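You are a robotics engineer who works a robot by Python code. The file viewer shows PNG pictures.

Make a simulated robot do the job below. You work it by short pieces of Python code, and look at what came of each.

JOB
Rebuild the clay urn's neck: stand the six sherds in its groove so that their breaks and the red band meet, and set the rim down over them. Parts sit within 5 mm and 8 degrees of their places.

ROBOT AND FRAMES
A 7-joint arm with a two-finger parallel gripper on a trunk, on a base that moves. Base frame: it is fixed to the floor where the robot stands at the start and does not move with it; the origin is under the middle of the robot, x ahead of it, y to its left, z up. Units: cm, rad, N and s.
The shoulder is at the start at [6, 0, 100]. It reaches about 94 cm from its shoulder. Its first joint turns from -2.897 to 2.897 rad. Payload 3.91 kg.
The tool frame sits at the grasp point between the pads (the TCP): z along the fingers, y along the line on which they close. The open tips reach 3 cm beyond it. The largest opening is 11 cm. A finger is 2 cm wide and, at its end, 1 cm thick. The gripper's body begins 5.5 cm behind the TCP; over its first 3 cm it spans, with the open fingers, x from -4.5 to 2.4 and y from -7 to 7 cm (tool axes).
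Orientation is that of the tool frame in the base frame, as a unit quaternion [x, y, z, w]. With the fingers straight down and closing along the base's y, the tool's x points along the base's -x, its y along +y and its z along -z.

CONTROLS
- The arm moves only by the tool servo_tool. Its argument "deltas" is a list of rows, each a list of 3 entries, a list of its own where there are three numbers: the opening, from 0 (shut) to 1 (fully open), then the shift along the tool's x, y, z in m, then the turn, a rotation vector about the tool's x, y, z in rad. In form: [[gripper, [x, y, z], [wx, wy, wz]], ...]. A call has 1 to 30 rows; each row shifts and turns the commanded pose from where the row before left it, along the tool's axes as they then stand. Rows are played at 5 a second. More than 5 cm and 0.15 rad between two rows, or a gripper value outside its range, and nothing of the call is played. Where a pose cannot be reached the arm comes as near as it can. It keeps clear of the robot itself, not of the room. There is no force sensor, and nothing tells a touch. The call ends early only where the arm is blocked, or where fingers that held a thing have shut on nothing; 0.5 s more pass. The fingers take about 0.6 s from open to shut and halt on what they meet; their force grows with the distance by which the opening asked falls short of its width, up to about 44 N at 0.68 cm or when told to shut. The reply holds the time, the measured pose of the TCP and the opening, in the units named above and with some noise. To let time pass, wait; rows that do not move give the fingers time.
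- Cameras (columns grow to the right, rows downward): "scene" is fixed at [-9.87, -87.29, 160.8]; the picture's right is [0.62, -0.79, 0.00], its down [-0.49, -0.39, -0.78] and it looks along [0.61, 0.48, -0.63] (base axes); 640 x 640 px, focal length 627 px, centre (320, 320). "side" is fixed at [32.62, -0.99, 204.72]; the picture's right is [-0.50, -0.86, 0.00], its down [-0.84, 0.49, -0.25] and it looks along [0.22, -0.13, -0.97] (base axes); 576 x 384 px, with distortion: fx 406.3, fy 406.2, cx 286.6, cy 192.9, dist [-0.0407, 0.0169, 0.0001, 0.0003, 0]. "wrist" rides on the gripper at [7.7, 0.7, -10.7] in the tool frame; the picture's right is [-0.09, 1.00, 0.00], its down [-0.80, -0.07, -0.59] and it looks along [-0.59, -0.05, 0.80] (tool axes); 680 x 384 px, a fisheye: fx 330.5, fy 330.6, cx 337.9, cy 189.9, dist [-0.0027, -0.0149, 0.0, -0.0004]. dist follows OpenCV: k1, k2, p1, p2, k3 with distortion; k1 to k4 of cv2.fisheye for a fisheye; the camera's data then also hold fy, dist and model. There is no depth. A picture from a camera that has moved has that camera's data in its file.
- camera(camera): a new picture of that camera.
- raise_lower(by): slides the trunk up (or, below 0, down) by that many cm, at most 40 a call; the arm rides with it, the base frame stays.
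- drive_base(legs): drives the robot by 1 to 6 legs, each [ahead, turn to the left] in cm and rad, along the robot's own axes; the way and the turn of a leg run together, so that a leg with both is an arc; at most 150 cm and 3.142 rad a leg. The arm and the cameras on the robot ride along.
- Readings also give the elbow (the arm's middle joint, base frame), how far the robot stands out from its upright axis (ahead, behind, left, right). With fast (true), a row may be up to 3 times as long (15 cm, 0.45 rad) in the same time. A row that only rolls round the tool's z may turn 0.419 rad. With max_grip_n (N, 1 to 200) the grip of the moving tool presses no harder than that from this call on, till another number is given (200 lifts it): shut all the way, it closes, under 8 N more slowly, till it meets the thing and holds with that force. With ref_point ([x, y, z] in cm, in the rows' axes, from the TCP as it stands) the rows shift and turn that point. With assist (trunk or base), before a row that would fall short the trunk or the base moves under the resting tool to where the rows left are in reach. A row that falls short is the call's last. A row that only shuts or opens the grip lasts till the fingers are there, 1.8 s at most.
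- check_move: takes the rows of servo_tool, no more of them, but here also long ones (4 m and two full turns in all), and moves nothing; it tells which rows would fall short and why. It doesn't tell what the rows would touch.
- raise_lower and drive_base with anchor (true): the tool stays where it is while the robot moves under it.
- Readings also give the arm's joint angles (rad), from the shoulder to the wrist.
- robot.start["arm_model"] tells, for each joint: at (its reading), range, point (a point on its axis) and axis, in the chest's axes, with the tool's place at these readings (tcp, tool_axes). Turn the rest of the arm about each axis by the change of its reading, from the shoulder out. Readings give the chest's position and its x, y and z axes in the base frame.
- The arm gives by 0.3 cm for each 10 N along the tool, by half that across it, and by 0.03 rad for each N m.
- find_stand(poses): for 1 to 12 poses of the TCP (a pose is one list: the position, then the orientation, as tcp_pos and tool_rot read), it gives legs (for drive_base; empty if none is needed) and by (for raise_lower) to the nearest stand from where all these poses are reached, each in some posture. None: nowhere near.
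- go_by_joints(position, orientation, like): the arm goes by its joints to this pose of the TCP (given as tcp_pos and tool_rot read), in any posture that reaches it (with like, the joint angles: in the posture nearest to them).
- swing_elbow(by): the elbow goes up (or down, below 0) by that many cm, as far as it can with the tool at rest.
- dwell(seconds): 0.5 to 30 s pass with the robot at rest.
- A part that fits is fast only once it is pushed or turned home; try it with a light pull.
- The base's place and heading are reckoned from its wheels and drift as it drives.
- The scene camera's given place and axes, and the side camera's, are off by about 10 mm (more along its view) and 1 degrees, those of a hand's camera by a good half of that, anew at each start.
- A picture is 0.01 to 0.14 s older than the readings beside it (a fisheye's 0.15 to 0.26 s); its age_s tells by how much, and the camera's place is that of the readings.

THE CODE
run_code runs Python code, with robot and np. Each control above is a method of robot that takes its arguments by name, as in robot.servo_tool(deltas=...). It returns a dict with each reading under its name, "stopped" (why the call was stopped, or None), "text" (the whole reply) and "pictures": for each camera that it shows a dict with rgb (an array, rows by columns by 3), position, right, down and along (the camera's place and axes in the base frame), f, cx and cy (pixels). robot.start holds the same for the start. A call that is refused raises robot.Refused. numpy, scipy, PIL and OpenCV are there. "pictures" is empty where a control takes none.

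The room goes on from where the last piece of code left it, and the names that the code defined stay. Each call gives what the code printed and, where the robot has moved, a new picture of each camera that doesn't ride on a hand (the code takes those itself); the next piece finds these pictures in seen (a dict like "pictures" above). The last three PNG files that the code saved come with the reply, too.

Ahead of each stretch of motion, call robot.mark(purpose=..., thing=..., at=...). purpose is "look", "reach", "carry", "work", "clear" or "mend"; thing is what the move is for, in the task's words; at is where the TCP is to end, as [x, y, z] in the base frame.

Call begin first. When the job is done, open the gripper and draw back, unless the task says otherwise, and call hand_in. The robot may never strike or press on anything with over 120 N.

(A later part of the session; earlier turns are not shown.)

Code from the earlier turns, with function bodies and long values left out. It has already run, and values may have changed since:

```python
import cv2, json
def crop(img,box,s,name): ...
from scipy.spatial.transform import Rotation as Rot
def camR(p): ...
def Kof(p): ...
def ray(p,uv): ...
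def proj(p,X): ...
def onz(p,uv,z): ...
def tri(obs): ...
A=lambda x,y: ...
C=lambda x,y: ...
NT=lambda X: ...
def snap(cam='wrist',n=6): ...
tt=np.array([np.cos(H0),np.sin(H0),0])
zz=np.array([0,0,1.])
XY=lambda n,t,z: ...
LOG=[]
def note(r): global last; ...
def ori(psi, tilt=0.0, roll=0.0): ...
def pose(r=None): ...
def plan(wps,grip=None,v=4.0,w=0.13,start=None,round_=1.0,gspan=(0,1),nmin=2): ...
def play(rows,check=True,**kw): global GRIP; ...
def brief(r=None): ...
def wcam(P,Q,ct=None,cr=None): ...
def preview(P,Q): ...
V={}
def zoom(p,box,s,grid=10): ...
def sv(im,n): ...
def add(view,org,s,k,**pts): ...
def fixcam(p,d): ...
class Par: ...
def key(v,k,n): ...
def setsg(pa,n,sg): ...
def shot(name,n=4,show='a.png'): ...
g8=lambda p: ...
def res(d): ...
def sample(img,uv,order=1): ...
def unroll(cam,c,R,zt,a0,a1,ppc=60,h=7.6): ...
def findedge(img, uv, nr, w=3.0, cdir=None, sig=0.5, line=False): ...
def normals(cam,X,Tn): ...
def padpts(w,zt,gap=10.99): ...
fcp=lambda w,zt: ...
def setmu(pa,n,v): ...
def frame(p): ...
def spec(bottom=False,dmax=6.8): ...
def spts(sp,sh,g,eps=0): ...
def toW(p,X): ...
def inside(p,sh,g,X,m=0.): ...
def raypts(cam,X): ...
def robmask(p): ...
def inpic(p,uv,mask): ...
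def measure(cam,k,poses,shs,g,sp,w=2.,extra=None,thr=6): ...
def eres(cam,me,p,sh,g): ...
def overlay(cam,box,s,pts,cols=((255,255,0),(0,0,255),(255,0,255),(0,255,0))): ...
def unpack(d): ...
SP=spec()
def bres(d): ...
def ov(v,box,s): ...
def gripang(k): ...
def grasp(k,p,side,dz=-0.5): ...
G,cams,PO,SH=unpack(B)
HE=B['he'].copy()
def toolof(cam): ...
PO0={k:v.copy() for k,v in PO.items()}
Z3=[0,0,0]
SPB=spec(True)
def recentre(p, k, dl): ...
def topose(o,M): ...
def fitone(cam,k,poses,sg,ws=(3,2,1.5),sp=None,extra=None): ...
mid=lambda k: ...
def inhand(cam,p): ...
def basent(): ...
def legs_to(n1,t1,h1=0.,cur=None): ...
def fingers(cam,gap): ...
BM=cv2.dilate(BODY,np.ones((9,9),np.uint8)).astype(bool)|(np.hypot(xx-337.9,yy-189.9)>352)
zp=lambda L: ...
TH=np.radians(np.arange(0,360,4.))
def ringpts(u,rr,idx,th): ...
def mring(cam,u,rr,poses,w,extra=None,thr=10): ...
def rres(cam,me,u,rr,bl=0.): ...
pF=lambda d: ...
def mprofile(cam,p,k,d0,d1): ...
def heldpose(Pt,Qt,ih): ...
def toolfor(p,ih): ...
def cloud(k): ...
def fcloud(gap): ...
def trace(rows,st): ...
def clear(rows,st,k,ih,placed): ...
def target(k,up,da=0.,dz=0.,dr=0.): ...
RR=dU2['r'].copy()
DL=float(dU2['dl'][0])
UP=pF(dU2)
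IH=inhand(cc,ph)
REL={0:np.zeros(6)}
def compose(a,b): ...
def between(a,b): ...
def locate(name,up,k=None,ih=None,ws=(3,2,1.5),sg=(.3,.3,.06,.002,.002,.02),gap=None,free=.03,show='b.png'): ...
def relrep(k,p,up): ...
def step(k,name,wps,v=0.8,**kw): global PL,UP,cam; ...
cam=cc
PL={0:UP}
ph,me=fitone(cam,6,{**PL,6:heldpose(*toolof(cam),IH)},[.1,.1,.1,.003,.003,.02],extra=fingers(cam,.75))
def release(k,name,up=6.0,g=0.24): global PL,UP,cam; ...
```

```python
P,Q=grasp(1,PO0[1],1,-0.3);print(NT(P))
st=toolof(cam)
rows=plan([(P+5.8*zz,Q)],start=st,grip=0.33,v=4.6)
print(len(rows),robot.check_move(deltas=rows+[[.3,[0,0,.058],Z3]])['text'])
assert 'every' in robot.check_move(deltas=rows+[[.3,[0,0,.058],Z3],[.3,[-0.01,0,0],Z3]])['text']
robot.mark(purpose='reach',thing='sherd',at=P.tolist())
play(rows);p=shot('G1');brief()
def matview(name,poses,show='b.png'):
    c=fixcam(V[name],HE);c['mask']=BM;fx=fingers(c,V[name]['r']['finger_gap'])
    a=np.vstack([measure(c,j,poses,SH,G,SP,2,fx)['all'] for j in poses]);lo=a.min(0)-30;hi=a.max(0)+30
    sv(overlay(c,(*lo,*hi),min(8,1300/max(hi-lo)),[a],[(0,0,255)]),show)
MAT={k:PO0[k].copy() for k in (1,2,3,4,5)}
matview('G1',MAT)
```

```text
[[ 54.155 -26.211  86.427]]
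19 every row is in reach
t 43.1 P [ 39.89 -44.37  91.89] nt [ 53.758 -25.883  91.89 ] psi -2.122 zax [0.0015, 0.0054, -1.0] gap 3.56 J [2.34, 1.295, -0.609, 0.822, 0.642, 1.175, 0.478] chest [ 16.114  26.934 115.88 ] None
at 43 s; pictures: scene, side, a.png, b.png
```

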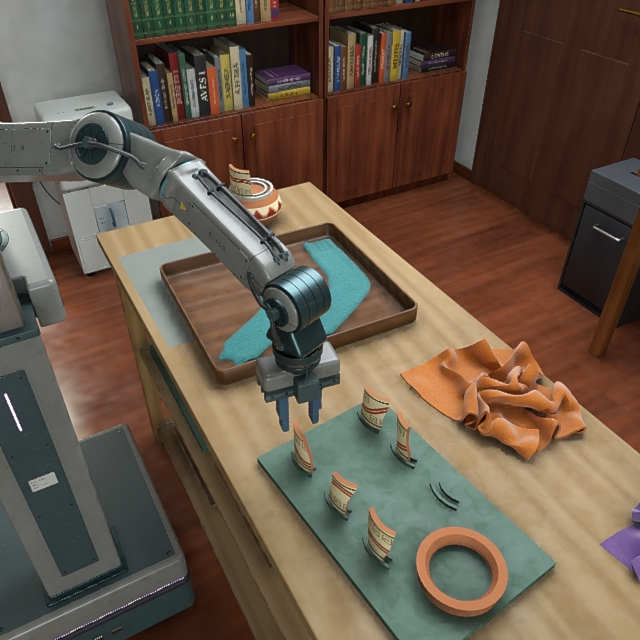

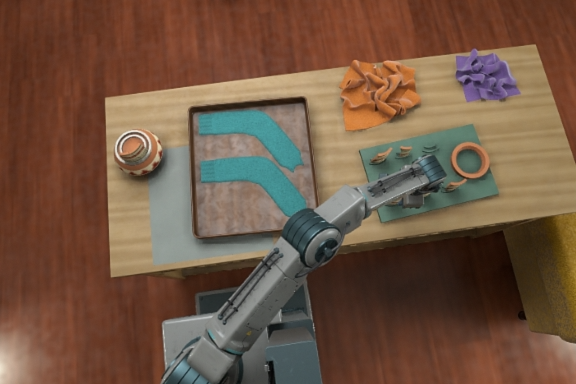

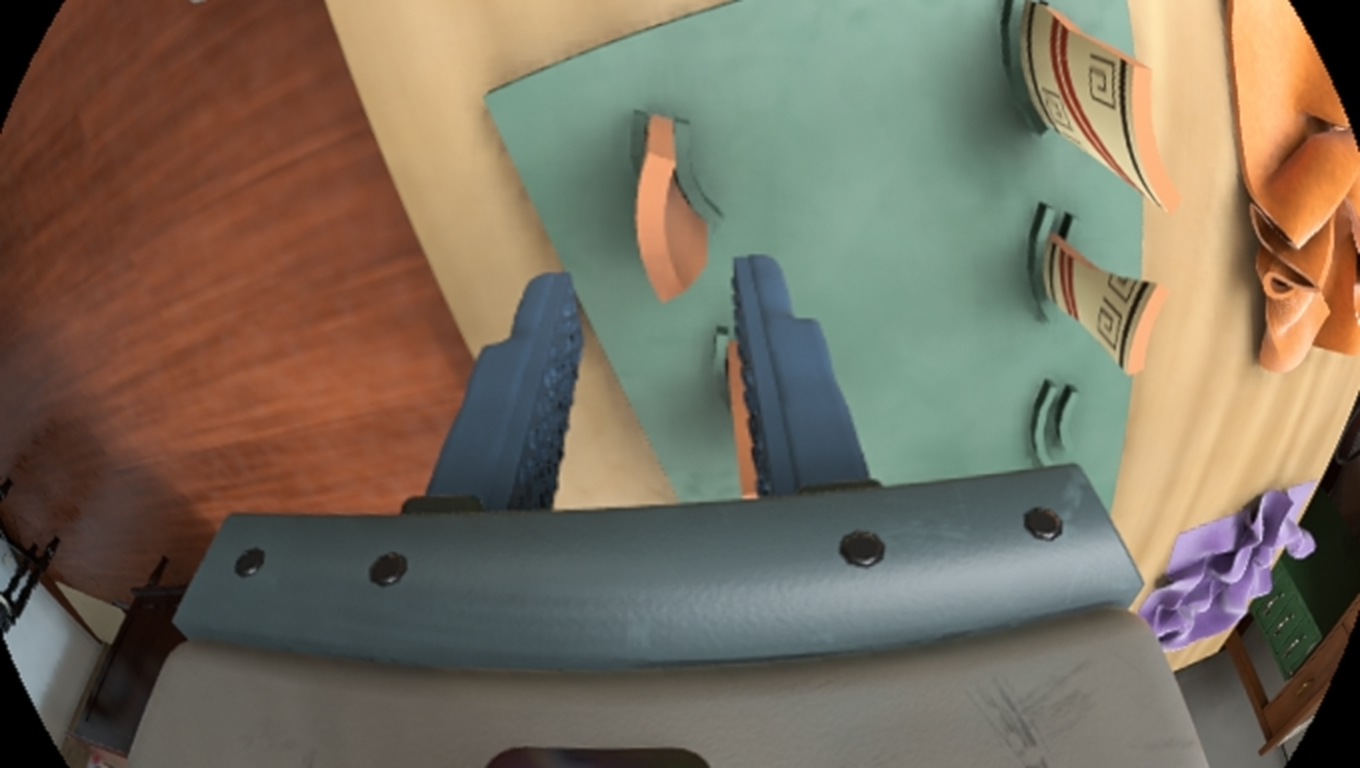

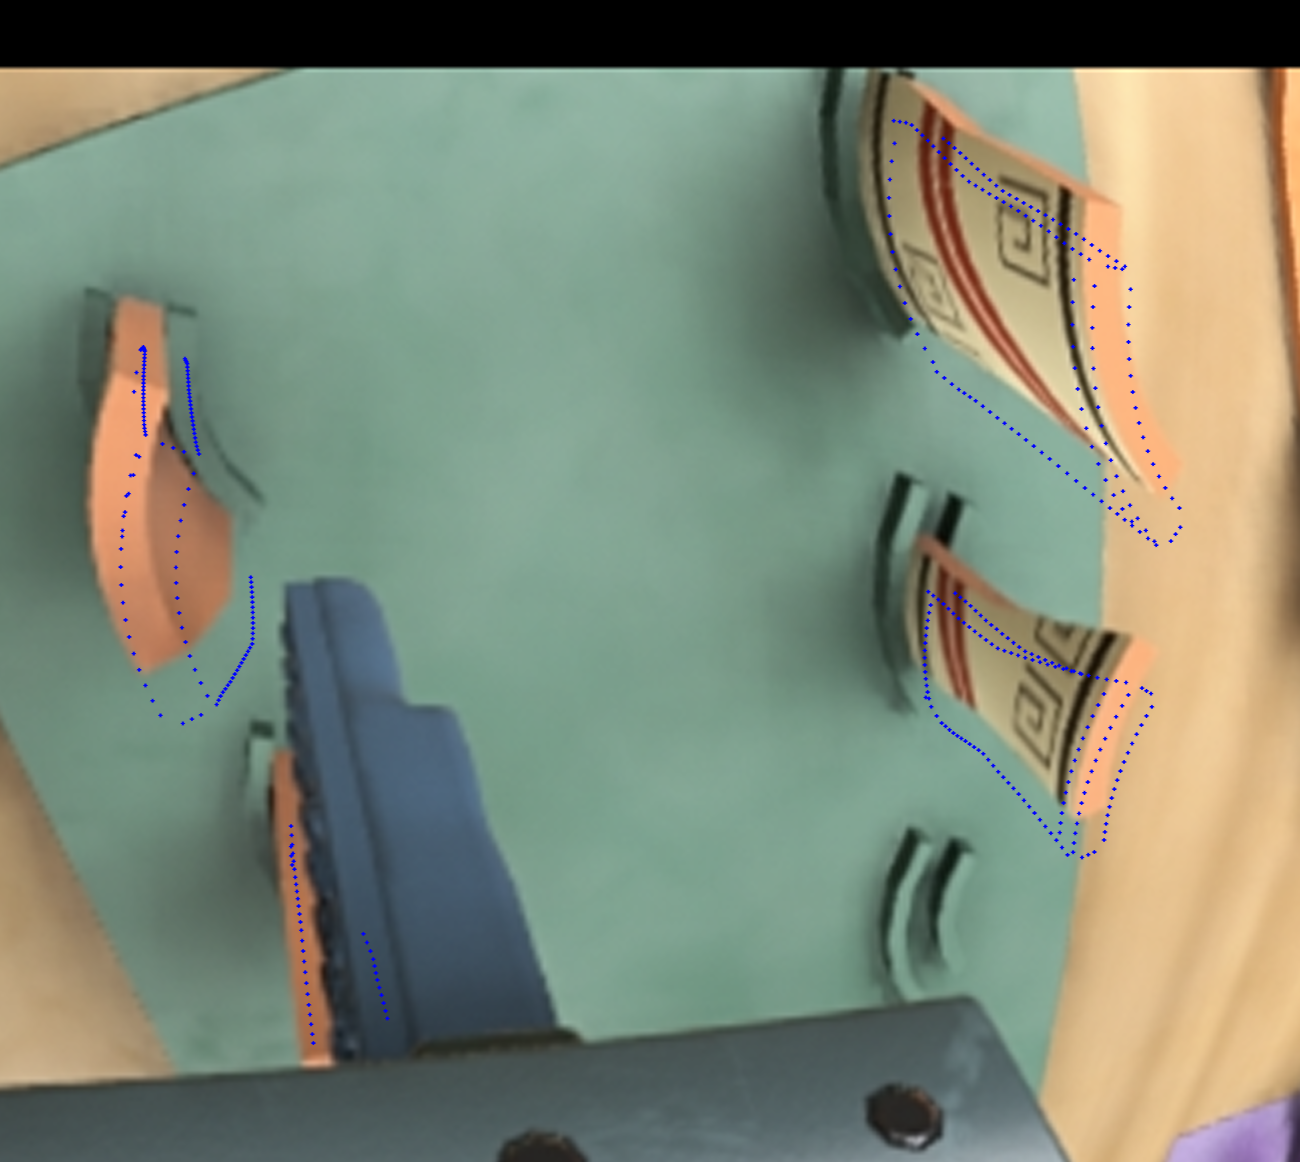

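```python
def coarse(cam,X,T,rng=2.5,st=0.1):
    im=cv2.GaussianBlur(np.sqrt(cam['img']),(0,0),1.0);gx=cv2.Sobel(im,cv2.CV_32F,1,0);gy=cv2.Sobel(im,cv2.CV_32F,0,1)
    uv,nr=normals(cam,X,T);best=[]
    for dx in np.arange(-rng,rng+.01,st):
        for dy in np.arange(-rng,rng+.01,st):
            u=proj(cam,X+[dx,dy,0]);ok=inpic(cam,u,cam['mask']);i=u[ok].round().astype(int)
            g=gx[i[:,1],i[:,0]]*nr[ok,:1]+gy[i[:,1],i[:,0]]*nr[ok,1:];t=-gx[i[:,1],i[:,0]]*nr[ok,1:]+gy[i[:,1],i[:,0]]*nr[ok,:1]
            best.append((np.clip(np.linalg.norm(g,axis=1)-np.linalg.norm(t,axis=1),0,8).sum()/len(X),dx,dy))
    best.sort(reverse=True);b=best[0];sec=next(x for x in best if np.hypot(x[1]-b[1],x[2]-b[2])>.45)
    print('coarse',np.round(b,2),'next',np.round(sec,2));return np.array([b[1],b[2],0])
def vispts(cam,poses):
    Xs=[];Ts=[]
    for k in poses:
        X=toW(poses[k],spts(SP,SH[k],G));T=(toW(poses[k],spts(SP,SH[k],G,.01))-X)*100;rp=raypts(cam,X);ok=SP[:,5]==0
        for j in poses: ok=ok&~inside(poses[j],SH[j],G,rp,-.004).any(1)
        Xs.append(X[ok]);Ts.append(T[ok])
    return np.vstack(Xs),np.vstack(Ts)
def rigid(p,c,dl):
    o,M=frame(p);Rm=Rot.from_rotvec(dl[3:]).as_matrix();return topose(c+dl[:3]+Rm@(o-c),Rm@M)
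def matfit(name,k,rng=2.5):
    global MAT,cam
    cam=c=fixcam(V[name],HE);c['mask']=BM;fx=fingers(c,V[name]['r']['finger_gap']-.2)
    d0=coarse(c,*vispts(c,MAT),rng);cen=grasp(k,MAT[k],1)[0]
    q=Par();q.add('d',np.r_[d0,0,0,0],[.5,.5,.1,.002,.002,.03]);d=q.d(np.array(q.x))
    for w in(3,2,1.5):
        ps={j:rigid(MAT[j],cen,d['d']) for j in MAT};ms=[measure(c,j,ps,SH,G,SP,w,fx) for j in ps]
        f=lambda d:np.concatenate([eres(c,m,rigid(MAT[m['k']],cen,d['d']),SH[m['k']],G) for m in ms])/.5
        d=q.solve(f,loss='cauchy')
    print('mat',d['d'],q.sd['d'],[len(m['q']) for m in ms],'rms %.2f'%(np.median(np.abs(f(d)))*.74))
    ps={j:rigid(MAT[j],cen,d['d']) for j in MAT}
    MAT={j:rigid(MAT[j],cen,d['d']*[1,1,0,0,0,1]) for j in MAT}
    ps[k],_=fitone(c,k,ps,[.03,.03,.02,.001,.001,.005],ws=(1.5,),extra=fx)
    matview(name,ps);return ps[k],cen,d['d']
pk,cen,dd=matfit('G1',1);print(pk)
```

```text
coarse [3.6 0.2 0.9] next [ 2.41 -0.2   1.5 ]
mat [0.212 0.922 0.01  0.002 0.002 0.002] [0.005 0.006 0.012 0.001 0.001 0.   ] [129, 31, 0, 127, 129] rms 0.27
fit 1 d [ 0.003 -0.003  0.003  0.     0.     0.003] sd [0.007 0.009 0.018 0.001 0.001 0.002] n 129 rms 0.25
[ 44.251 -46.242  86.735  -0.      0.002   2.709]
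at 43 s; pictures: b.png
```

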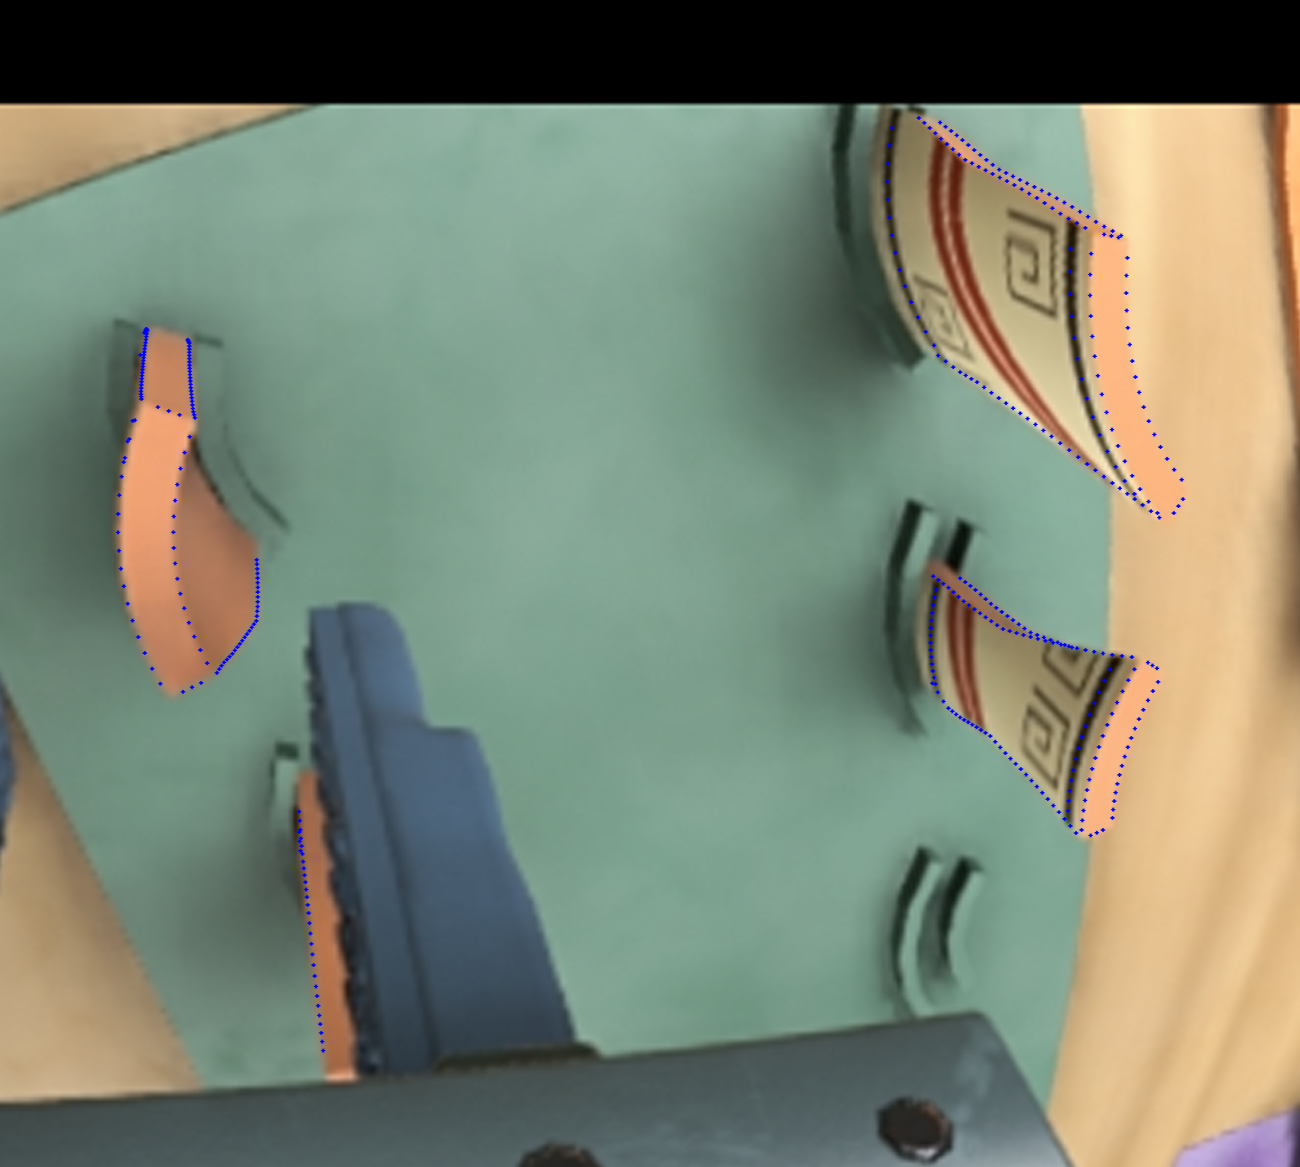

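```python
def grab(k,pk,side):
    global cam,IH
    st=toolof(cam);P,Q=grasp(k,pk,side,-0.3)
    robot.mark(purpose='reach',thing='sherd',at=P.tolist())
    play(plan([(P+3.3*zz,Q),(P,Q)],v=2.0,start=st,grip=0.24)+[[0.0,Z3,Z3]],max_grip_n=15);shot('H%d'%k,show=None);brief()
    cam=fixcam(V['H%d'%k],HE);cam['mask']=BM;print('exec',toolof(cam)[0]-P)
    IH=heldfit(k,cam,pk,[.12,.12,.05,.004,.004,.03]);MAT.pop(k)
def heldfit(k,c,p0,sg,others={},show='a.png'):
    fx=fingers(c,.75)
    ph,me=fitone(c,k,{**others,k:p0},sg,ws=(5,3,1.5),extra=fx);ih=inhand(c,ph);print(ih)
    c2=dict(c);c2['rgb']=np.clip(255*(c['img']/255)**.7,0,255).astype(np.uint8)
    if show: sv(overlay(c2,(270,55,390,250),6,[measure(c,k,{**others,k:ph},SH,G,SPB,extra=fx)['all']],[(0,0,255)]),show)
    return ih
UP2=UP.copy();MAT2={k:v.copy() for k,v in MAT.items()}
grab(1,pk,1)
```

```text
t 46.3 P [ 40.32 -43.99  86.6 ] nt [ 54.012 -25.369  86.6  ] psi -2.111 zax [0.0012, -0.0062, -1.0] gap 0.81 J [2.337, 1.363, -0.585, 0.834, 0.658, 1.082, 0.463] chest [ 16.119  26.947 115.88 ] None
exec [ 0.06  -0.029  0.238]
fit 1 d [ 0.153  0.131  0.038  0.006 -0.009 -0.065] sd [0.012 0.014 0.034 0.002 0.002 0.003] n 95 rms 0.48
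(array([-0.138,  4.525, -0.106]), array([[-0.043, -0.999, -0.011],
       [-0.999,  0.043, -0.002],
       [ 0.002,  0.011, -1.   ]]))
at 46 s; pictures: scene, side, a.png
```

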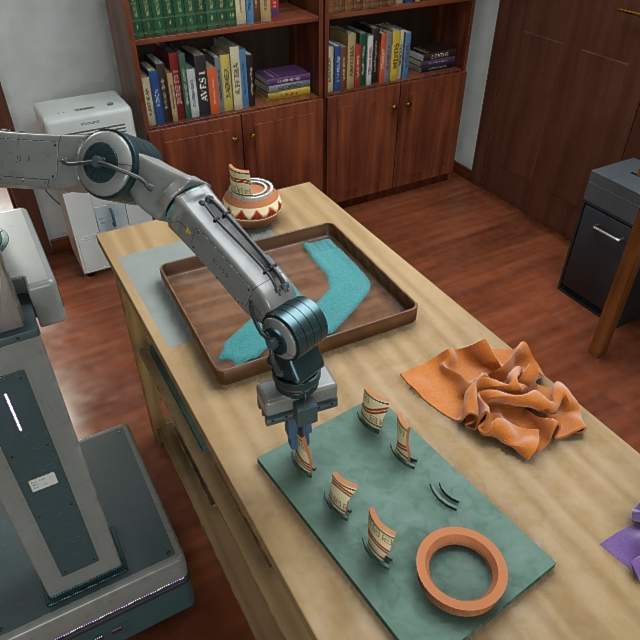

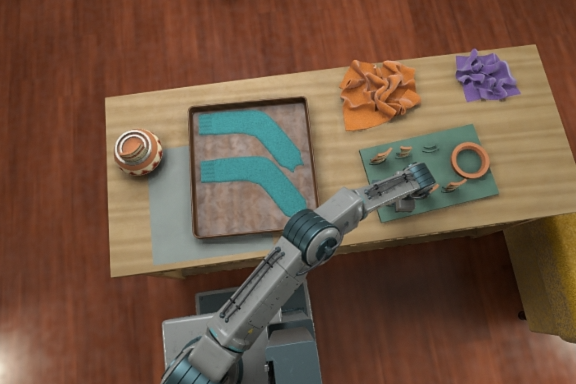

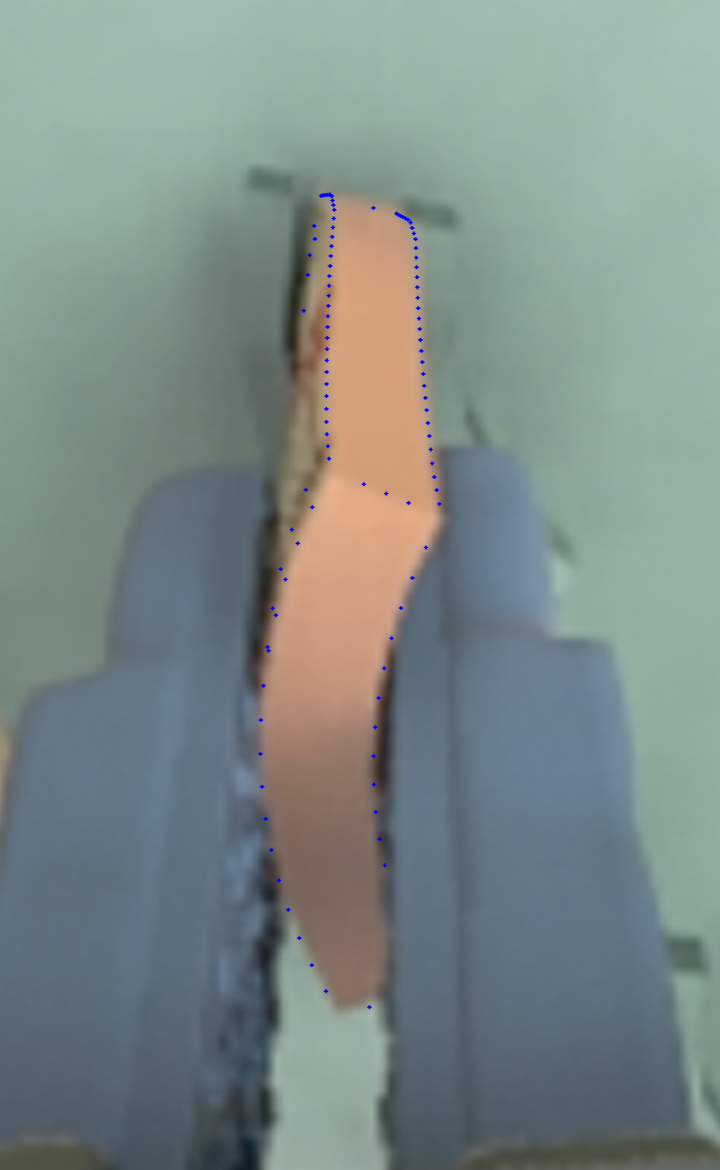

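```python
ROWS=[]
_play=play
def play(rows,**kw):
    r=_play(rows,**kw);ROWS.append((rows,len(LOG)-1));return r
def placed(up): return {j:compose(up,REL[j]) for j in REL}
UP=np.r_[UP[:3],0,0,UP[5]];PL=placed(UP)
st=toolof(cam);hv=toolfor(target(1,UP,14,2.0),IH);hi=toolfor(target(1,UP,18,6,3),IH)
robot.mark(purpose='carry',thing='sherd',at=toolfor(target(1,UP),IH)[0].tolist())
rows=plan([(st[0]+2*zz,st[1]),(st[0]+7*zz+2*tt,st[1]),hi,hv],start=st,v=[1.2,3,4.6,2.2])
cl=clear(rows,st,1,IH,PL);print(len(rows),cl.min(1),clear(rows,st,1,IH,MAT).min(1));assert cl.min()>0.9
play(rows);shot('A1');brief()
cam,UP,PL=locate('A1',UP,1,IH,ws=(5,3,2,1.5))
IH=heldfit(1,cam,heldpose(*toolof(cam),IH),[.05,.05,.03,.004,.004,.02],PL,'c.png');relrep(1,heldpose(*toolof(cam),IH),UP)
```

```text
24 [1.16 1.88] [5.28 8.03]
t 52.1 P [95.3  12.52 95.39] nt [83.394 47.795 95.39 ] psi -0.040 zax [0.01, -0.0022, -0.9999] gap 0.81 J [1.26, 1.129, -0.187, 0.941, 0.19, 1.077, -0.22] chest [ 16.129  26.951 115.88 ] None
A1 urn [96.12  16.974 93.768 -0.001  0.001  2.685] moved [ 0.18   0.066  0.168 -0.001  0.001 -0.002] sd [0.005 0.008 0.011 0.001 0.001 0.002] n 193 [89, 118] rms 0.33
6 dr mm [0.2 0.4 0.5 0.  0.4 0.6] da deg [0.9 0.8 0.5 1.5 1.4 1.2] dz mm [0.3 0.7 0.4 0.7]
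held 1 dr mm [ 2.3  0.4 -1.7  1.4 -1.  -3.3] da deg [ 9.6  8.7  9.   8.9  8.6 10. ] dz mm [18.1 18.  18.  18. ]
fit 1 d [ 0.026  0.005 -0.027 -0.003  0.001 -0.002] sd [0.014 0.007 0.025 0.002 0.002 0.003] n 84 rms 0.56
(array([-0.176,  4.538, -0.067]), array([[-0.041, -0.999, -0.011],
       [-0.999,  0.041,  0.001],
       [-0.   ,  0.011, -1.   ]]))
1 dr mm [ 2.   0.2 -1.7  1.3 -1.  -3. ] da deg [ 9.7  9.1  9.4  9.2  8.9 10.2] dz mm [17.8 17.7 17.8 17.7]
at 52 s; pictures: scene, side, a.png, b.png, c.png
```

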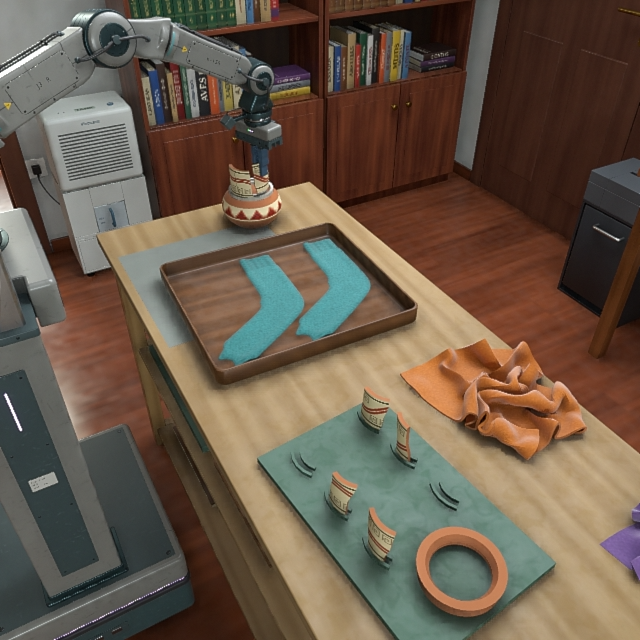

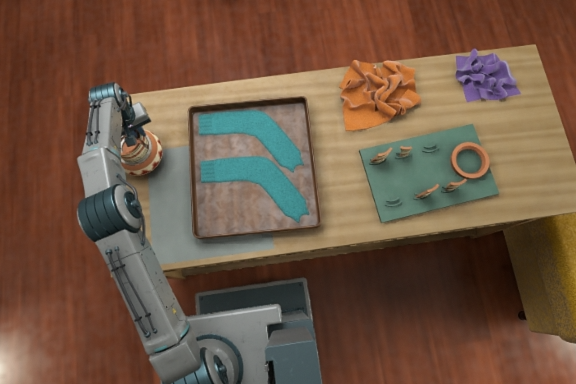

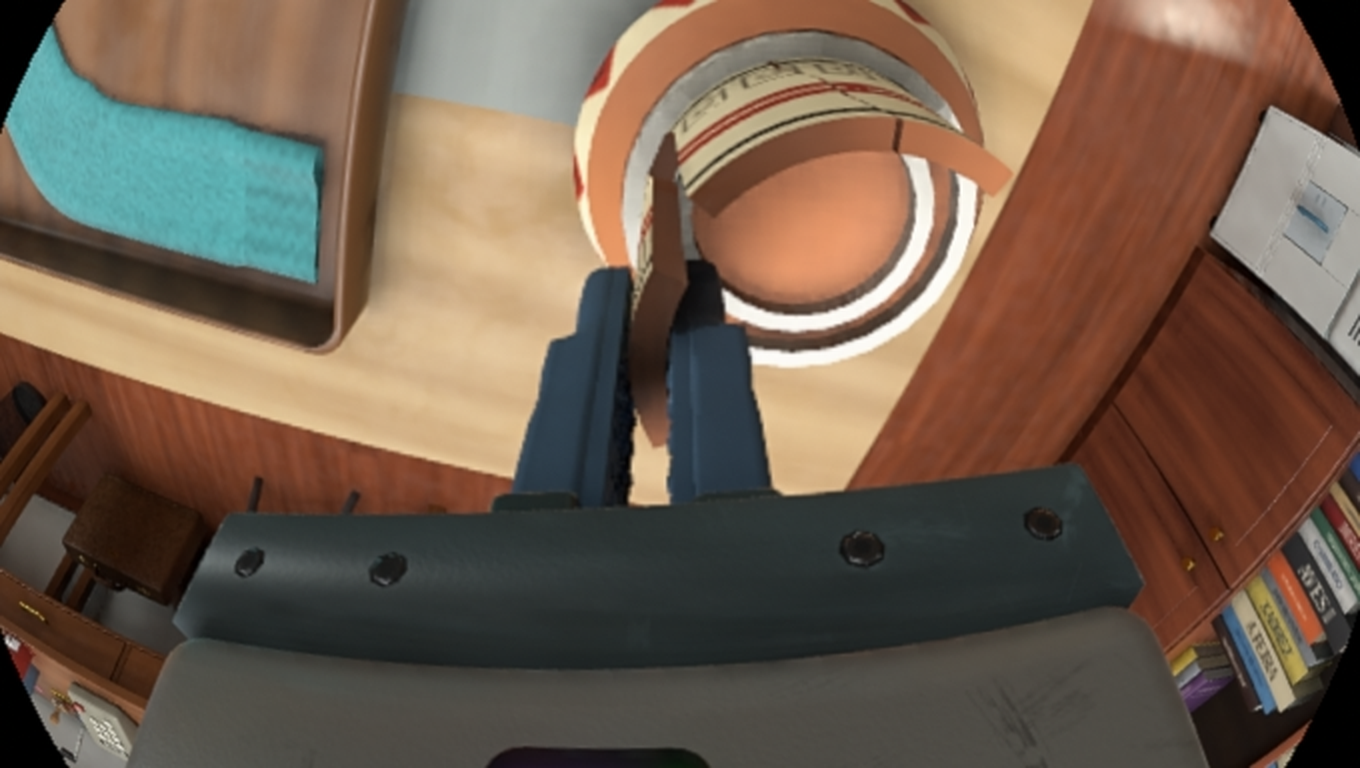

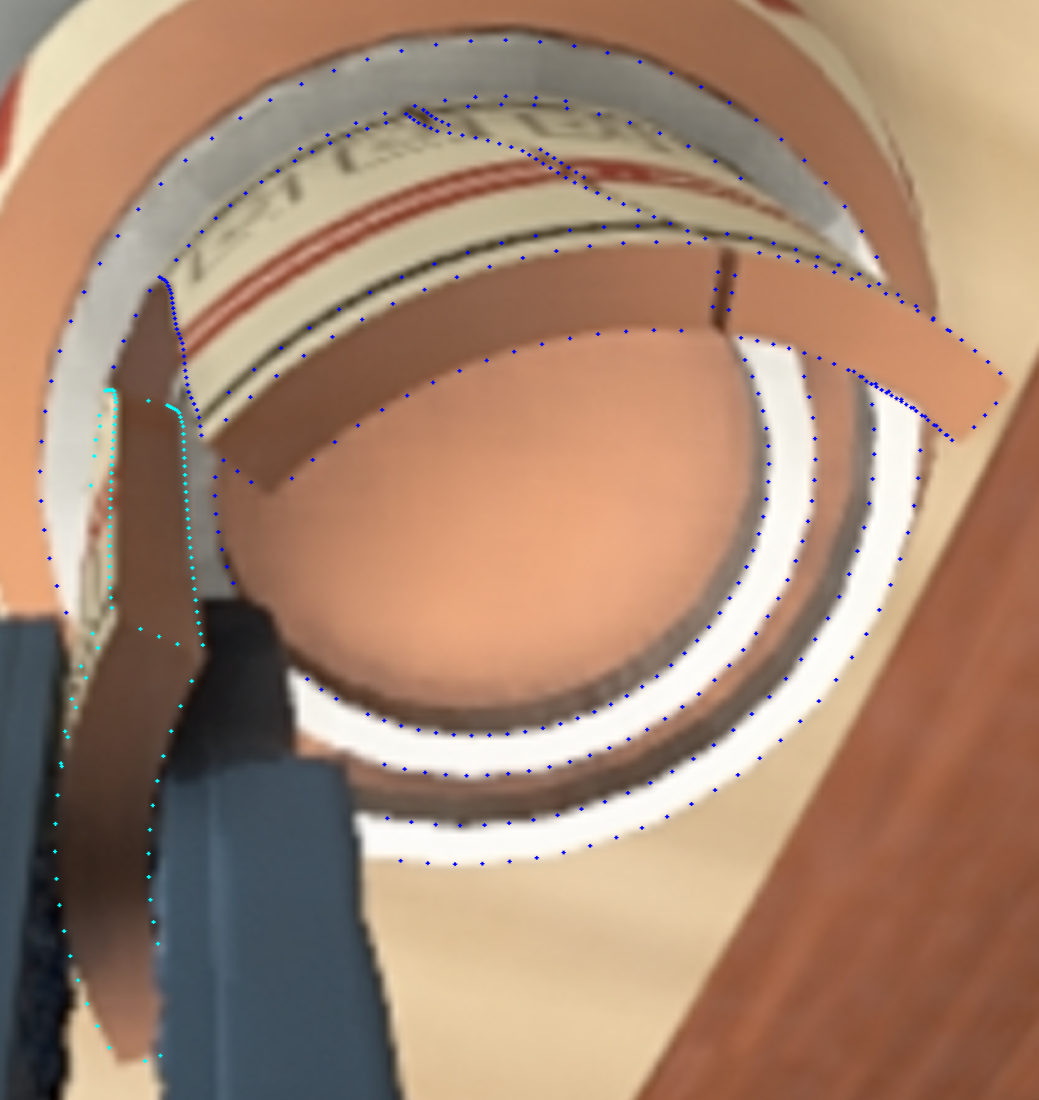

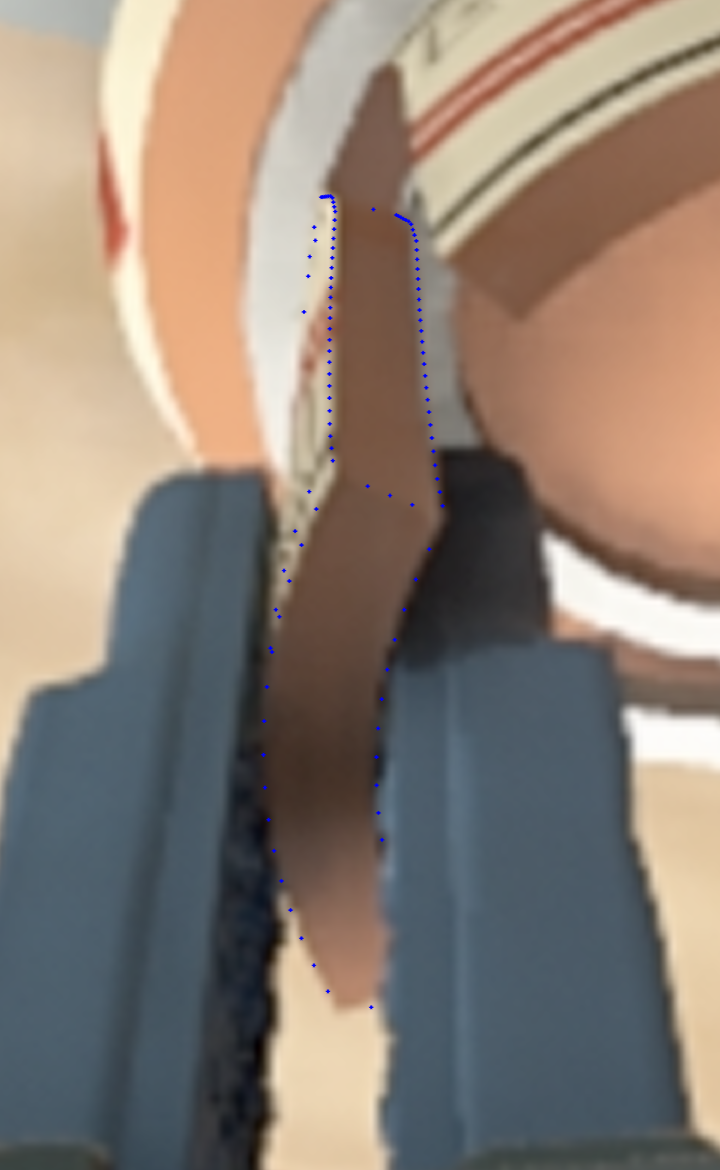

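```python
step(1,'B1',[(2.5,0.9,0.0)])
```

```text
clear [0.2  1.09]
t 53.6 P [94.83 12.62 94.36] nt [82.921 47.709 94.36 ] psi -0.255 zax [0.0116, -0.0035, -0.9999] gap 0.81 J [1.237, 1.131, -0.227, 0.976, 0.234, 1.045, -0.03] chest [ 16.119  26.947 115.88 ] None
B1 urn [96.006 16.842 93.576 -0.003  0.003  2.686] moved [-0.114 -0.131 -0.192 -0.003  0.003  0.002] sd [0.005 0.008 0.01  0.001 0.001 0.002] n 190 [93, 52] rms 0.33
6 dr mm [-1.4 -1.3 -1.  -1.7 -1.6 -1.3] da deg [-0.8 -0.   0.6 -0.6  0.2  0.9] dz mm [0.7 0.6 0.7 0.6]
held 1 dr mm [-0.5 -0.1  0.4 -0.3  0.2  0.8] da deg [3.3 3.5 3.4 3.5 3.6 3.2] dz mm [8.4 8.5 8.5 8.5]
exec err [-0.028 -0.15  -0.229] [-0.004  0.001 -0.004]
at 54 s; pictures: scene, side, b.png
```

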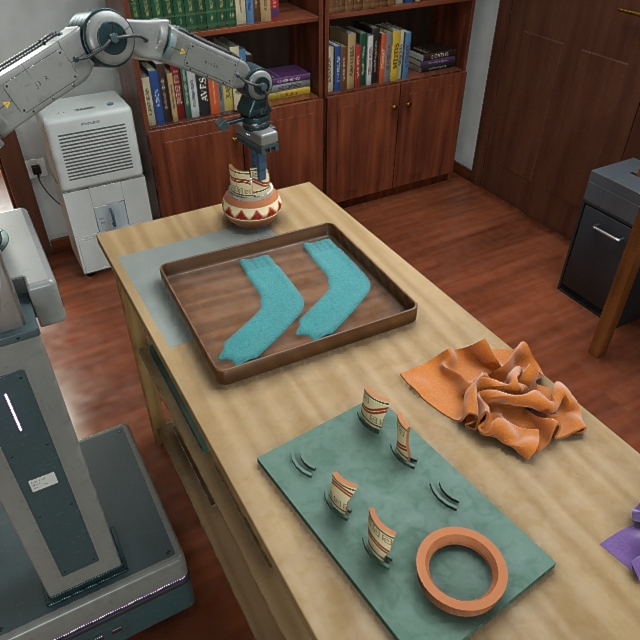

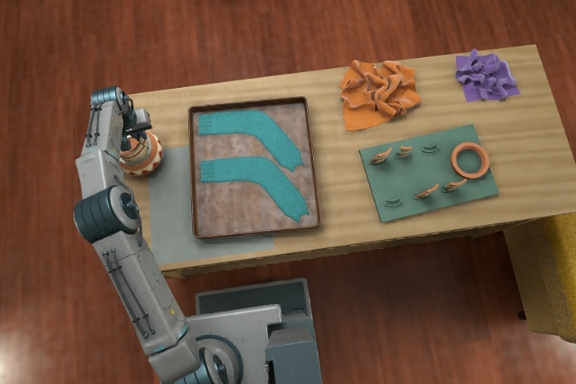

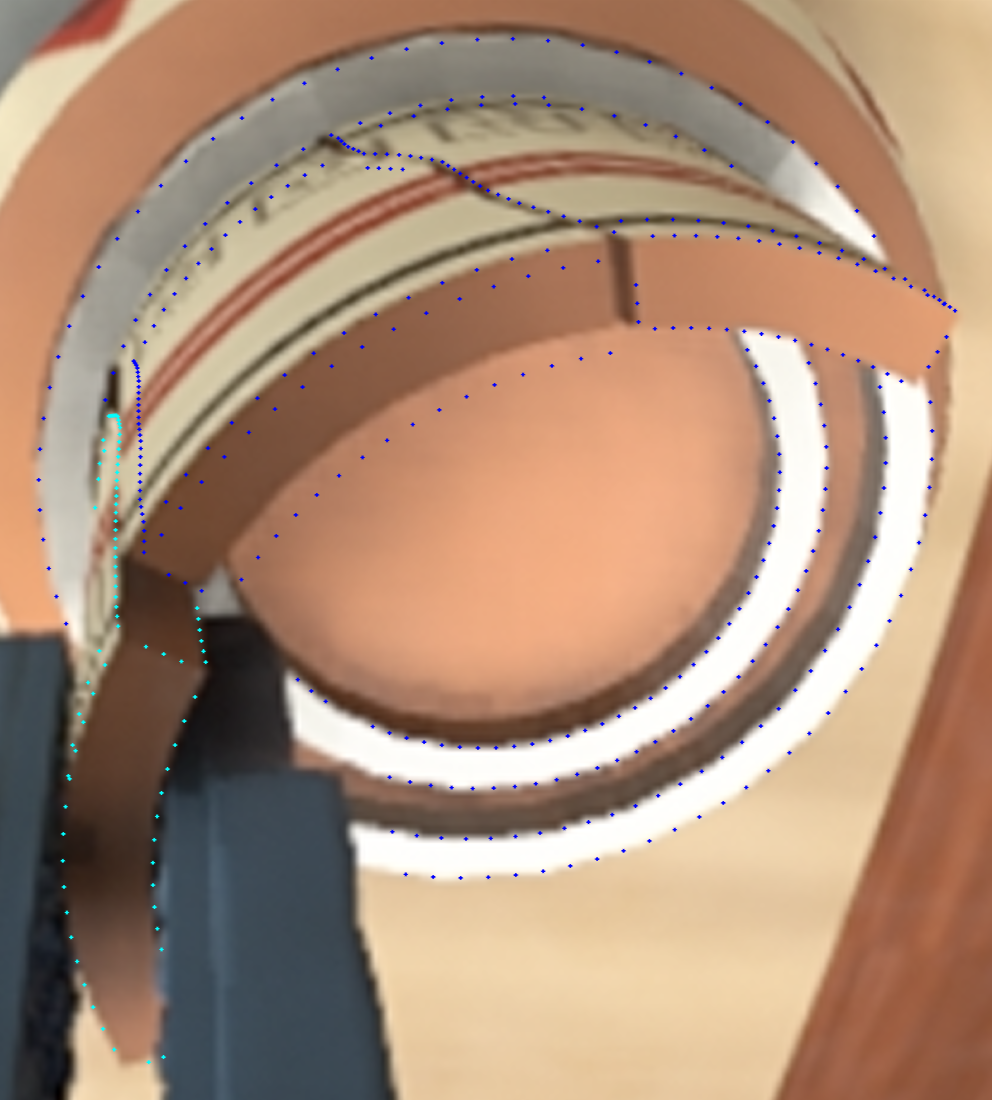

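```python
def locate(name,up,k=None,ih=None,rng=0.5,sg=(.3,.3,.1,.002,.002,.02),free={},show='b.png',zt=93.64):
    cam=fixcam(V[name],HE);cam['mask']=BM;fx=fingers(cam,V[name]['r']['finger_gap']-.05)
    up0=up.copy();up=np.r_[up[:2],zt,0,0,up[5]];hp={k:heldpose(*toolof(cam),ih)} if k else {}
    ps=placed(up);idx=np.repeat(np.arange(4),len(TH));th=np.tile(TH,4);X=ringpts(up[:3]-DL*zz,RR,idx,th);T=np.c_[-np.sin(th),np.cos(th),0*th]
    rp=raypts(cam,X);ok=np.ones(len(X),bool)
    for j in ps: ok&=~inside(ps[j],SH[j],G,rp).any(1)
    X2,T2=vispts(cam,ps);top=X2[:,2]>up[2]-0.15
    c2=dict(cam);m=robmask(V[name]).copy()
    if k: m[130:260,250:390]=True
    c2['mask']=m|BM
    up[:3]+=coarse(c2,np.vstack([X[ok],X2[top]]),np.vstack([T[ok],T2[top]]),rng,0.05 if rng<1 else .1)
    q=Par();q.add('u',up,sg);q.add('bl',0.,.2)
    for j in REL:
        if j: q.add(j,np.zeros(6),1e-4)
    d=q.d(np.array(q.x))
    pl=lambda d:{j:(recentre(compose(d['u'],REL[j]),j,d[j]) if j else d['u']) for j in REL}
    def rr_(d,mr):
        X=toW(np.r_[d['u'][:5],0],ringpts([0,0,-DL],RR,mr['idx'],mr['th']));return ((proj(cam,X)-mr['q'])*mr['nr']).sum(1)-d['bl']*mr['sat']
    for it,w in enumerate((3.5,2.5,3 if free else 2,1.5)):
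        if it==2:
            for j in REL:
                if j: s=free.get(j,.02);setsg(q,j,[s,s,s/4,s/10,s/10,s/4])
        ps={**pl(d),**hp}
        mr=mring(cam,toW(d['u'],np.array([[0,0,-DL]]))[0],RR,ps,w,fx);ms=[measure(cam,j,ps,SH,G,SP,w,fx,thr=4) for j in REL]
        def f(d):
            P_=pl(d);return np.concatenate([rr_(d,mr)]+[eres(cam,m,P_[m['k']],SH[m['k']],G)*np.where(m['sp'][:,4]==2,.4,1) for m in ms])/.5
        d=q.solve(f,loss='cauchy')
    print(name,'urn',d['u'],'moved',d['u']-up0,'sd',q.sd['u'],'n',len(mr['q']),[len(m['q']) for m in ms],'rms %.2f'%(np.median(np.abs(f(d)))*.74))
    ps=pl(d)
    for j in REL:
        if j: relrep(j,ps[j],d['u'])
    pts=[np.vstack([mr['all']]+[m['all'] for m in ms])]
    if k:
        print('held',end=' ');relrep(k,hp[k],d['u'])
        pts.append(measure(cam,k,{**ps,**hp},SH,G,SPB,2,fx)['all'])
    if show:
        a=np.vstack(pts);lo=a.min(0)-8;hi=a.max(0)+8;c2=dict(cam);c2['rgb']=np.clip(255*(cam['img']/255)**.8,0,255).astype(np.uint8)
        sv(overlay(c2,(*lo,*hi),900/max(hi-lo),pts,[(0,0,255),(0,255,255)]),show)
    return cam,d['u'],ps
locate('A1',UP,1,IH,show=None)
cam,UP,PL=locate('B1',UP,1,IH)
```

```text
coarse [5.14 0.15 0.15] next [ 3.1  -0.35 -0.45]
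A1 urn [96.116 16.962 93.775 -0.     0.001  2.683] moved [ 0.11   0.12   0.199  0.002 -0.002 -0.003] sd [0.005 0.009 0.011 0.001 0.001 0.002] n 193 [86, 120] rms 0.28
6 dr mm [0.2 0.3 0.4 0.1 0.4 0.7] da deg [0.8 0.6 0.4 1.5 1.3 1.1] dz mm [0.4 0.8 0.5 0.8]
held 1 dr mm [ 1.9  0.  -1.8  1.2 -1.  -3. ] da deg [ 9.7  9.1  9.5  9.3  9.1 10.3] dz mm [17.8 17.7 17.7 17.6]
coarse [ 5.41 -0.05 -0.05] next [2.85 0.5  0.45]
B1 urn [95.99  16.823 93.594 -0.001  0.002  2.685] moved [-0.016 -0.019  0.017  0.002 -0.    -0.002] sd [0.005 0.008 0.01  0.001 0.001 0.002] n 191 [81, 124] rms 0.25
6 dr mm [0.2 0.4 0.5 0.2 0.6 0.8] da deg [0.9 0.7 0.4 1.5 1.3 1. ] dz mm [0.4 0.8 0.5 0.8]
held 1 dr mm [-0.8 -0.3  0.2 -0.5  0.2  0.7] da deg [3.4 3.7 3.7 3.7 3.8 3.5] dz mm [8.3 8.4 8.4 8.4]
at 54 s; pictures: b.png
```

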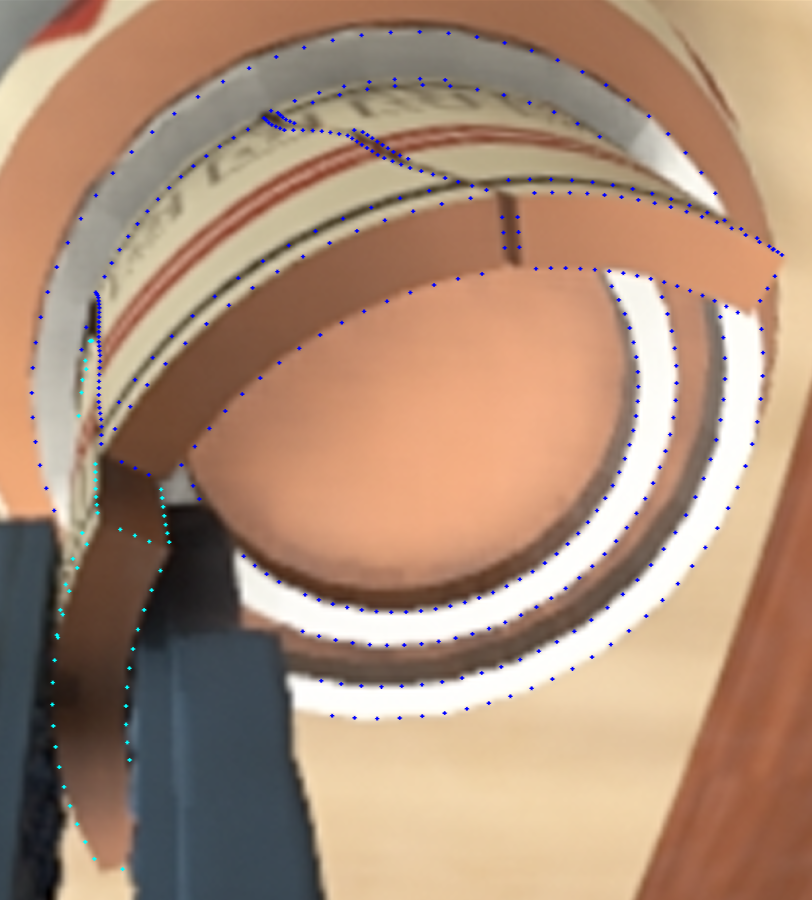

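```python
def flat(k,p):
    a=gripang(k);c=np.array([4.6*np.cos(a),4.6*np.sin(a),0]);w=toW(p,c[None])[0];q=np.r_[0,0,0,0,0,p[5]];q[:2]=(w-toW(q,c[None])[0])[:2];q[2]=w[2]*0.5;return q
REL[6]=flat(6,between(UP,PL[6]))
step(1,'C1',[(3.0,0.65,0.0),(1.8,0.25,0.0),(0.3,0.1,0.0),(0.3,-0.02,0.0)],v=0.35)
```

```text
clear [0.02 0.94]
t 55.0 P [94.66 12.68 94.32] nt [82.741 47.7   94.32 ] psi -0.283 zax [0.032, -0.0025, -0.9995] gap 0.81 J [1.236, 1.117, -0.227, 1.009, 0.246, 1.009, -0.01] chest [ 16.098  26.895 115.99 ] None
coarse [ 5.43 -0.05  0.1 ] next [ 3.01 -0.4  -0.5 ]
C1 urn [95.987 16.926 93.532 -0.     0.003  2.681] moved [-0.003  0.103 -0.062 -0.     0.003 -0.004] sd [0.005 0.008 0.01  0.001 0.001 0.002] n 190 [85, 122] rms 0.27
6 dr mm [0.2 0.4 0.5 0.3 0.4 0.5] da deg [1.  0.8 0.5 1.  0.8 0.6] dz mm [0.3 0.3 0.3 0.3]
held 1 dr mm [-0.2  0.   0.3 -1.1 -0.   1. ] da deg [1.3 1.4 1.3 3.  3.3 2.9] dz mm [7.1 7.9 7.2 8.2]
exec err [0.063 0.074 0.713] [ 0.001 -0.019  0.002]
at 55 s; pictures: scene, side, b.png
```

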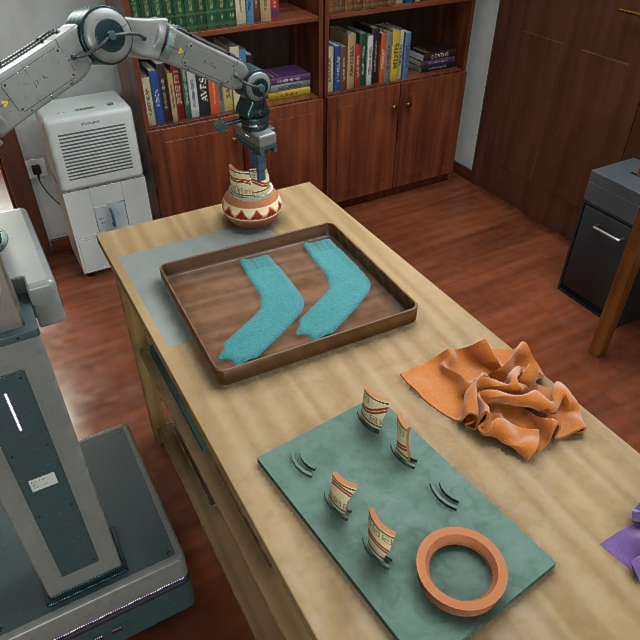

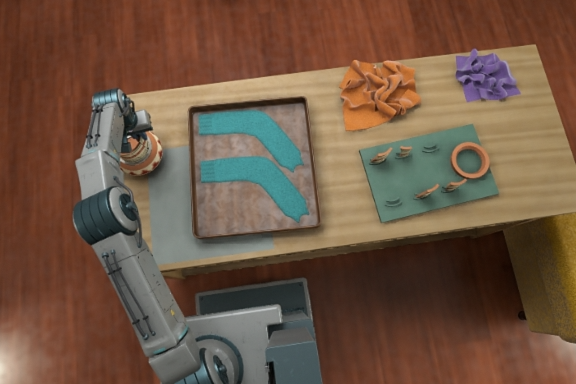

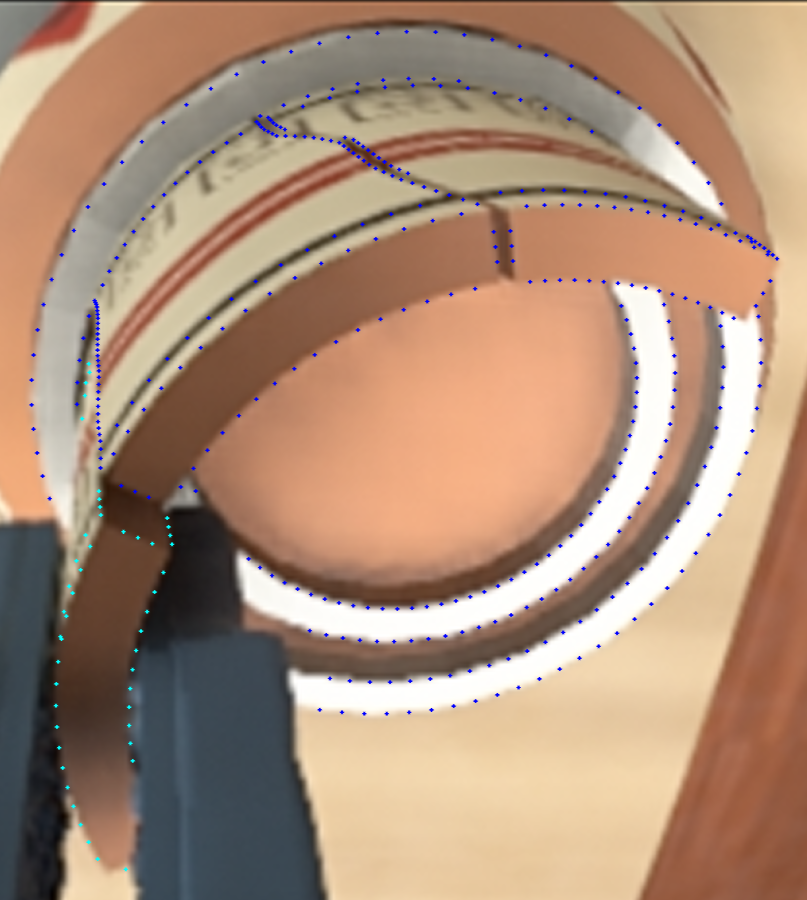

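```python
ih2=heldfit(1,cam,heldpose(*toolof(cam),IH),[.1,.1,.15,.02,.02,.03],PL,'c.png');relrep(1,heldpose(*toolof(cam),ih2),UP)
def gam(p,g=.6): return np.clip(255*(p['img']/255)**g,0,255).astype(np.uint8)
sv(np.hstack([zoom(gam(V[n]),(305,70,365,235),7) for n in('A1','B1','C1')]),'a.png')
s=snap('scene',6);sv(zoom(s,(215,150,295,230),12),'b.png')
```

```text
fit 1 d [-0.024 -0.04  -0.022 -0.008  0.008 -0.003] sd [0.027 0.017 0.047 0.003 0.004 0.004] n 48 rms 0.40
(array([-0.191,  4.522,  0.003]), array([[-0.038, -0.999, -0.017],
       [-0.999,  0.038,  0.011],
       [-0.01 ,  0.017, -1.   ]]))
1 dr mm [-0.2  0.2  0.5 -0.2  0.8  1.6] da deg [1.5 1.4 1.2 2.9 2.7 1.9] dz mm [6.9 7.5 7.  7.7]
at 55 s; pictures: c.png, a.png, b.png
```

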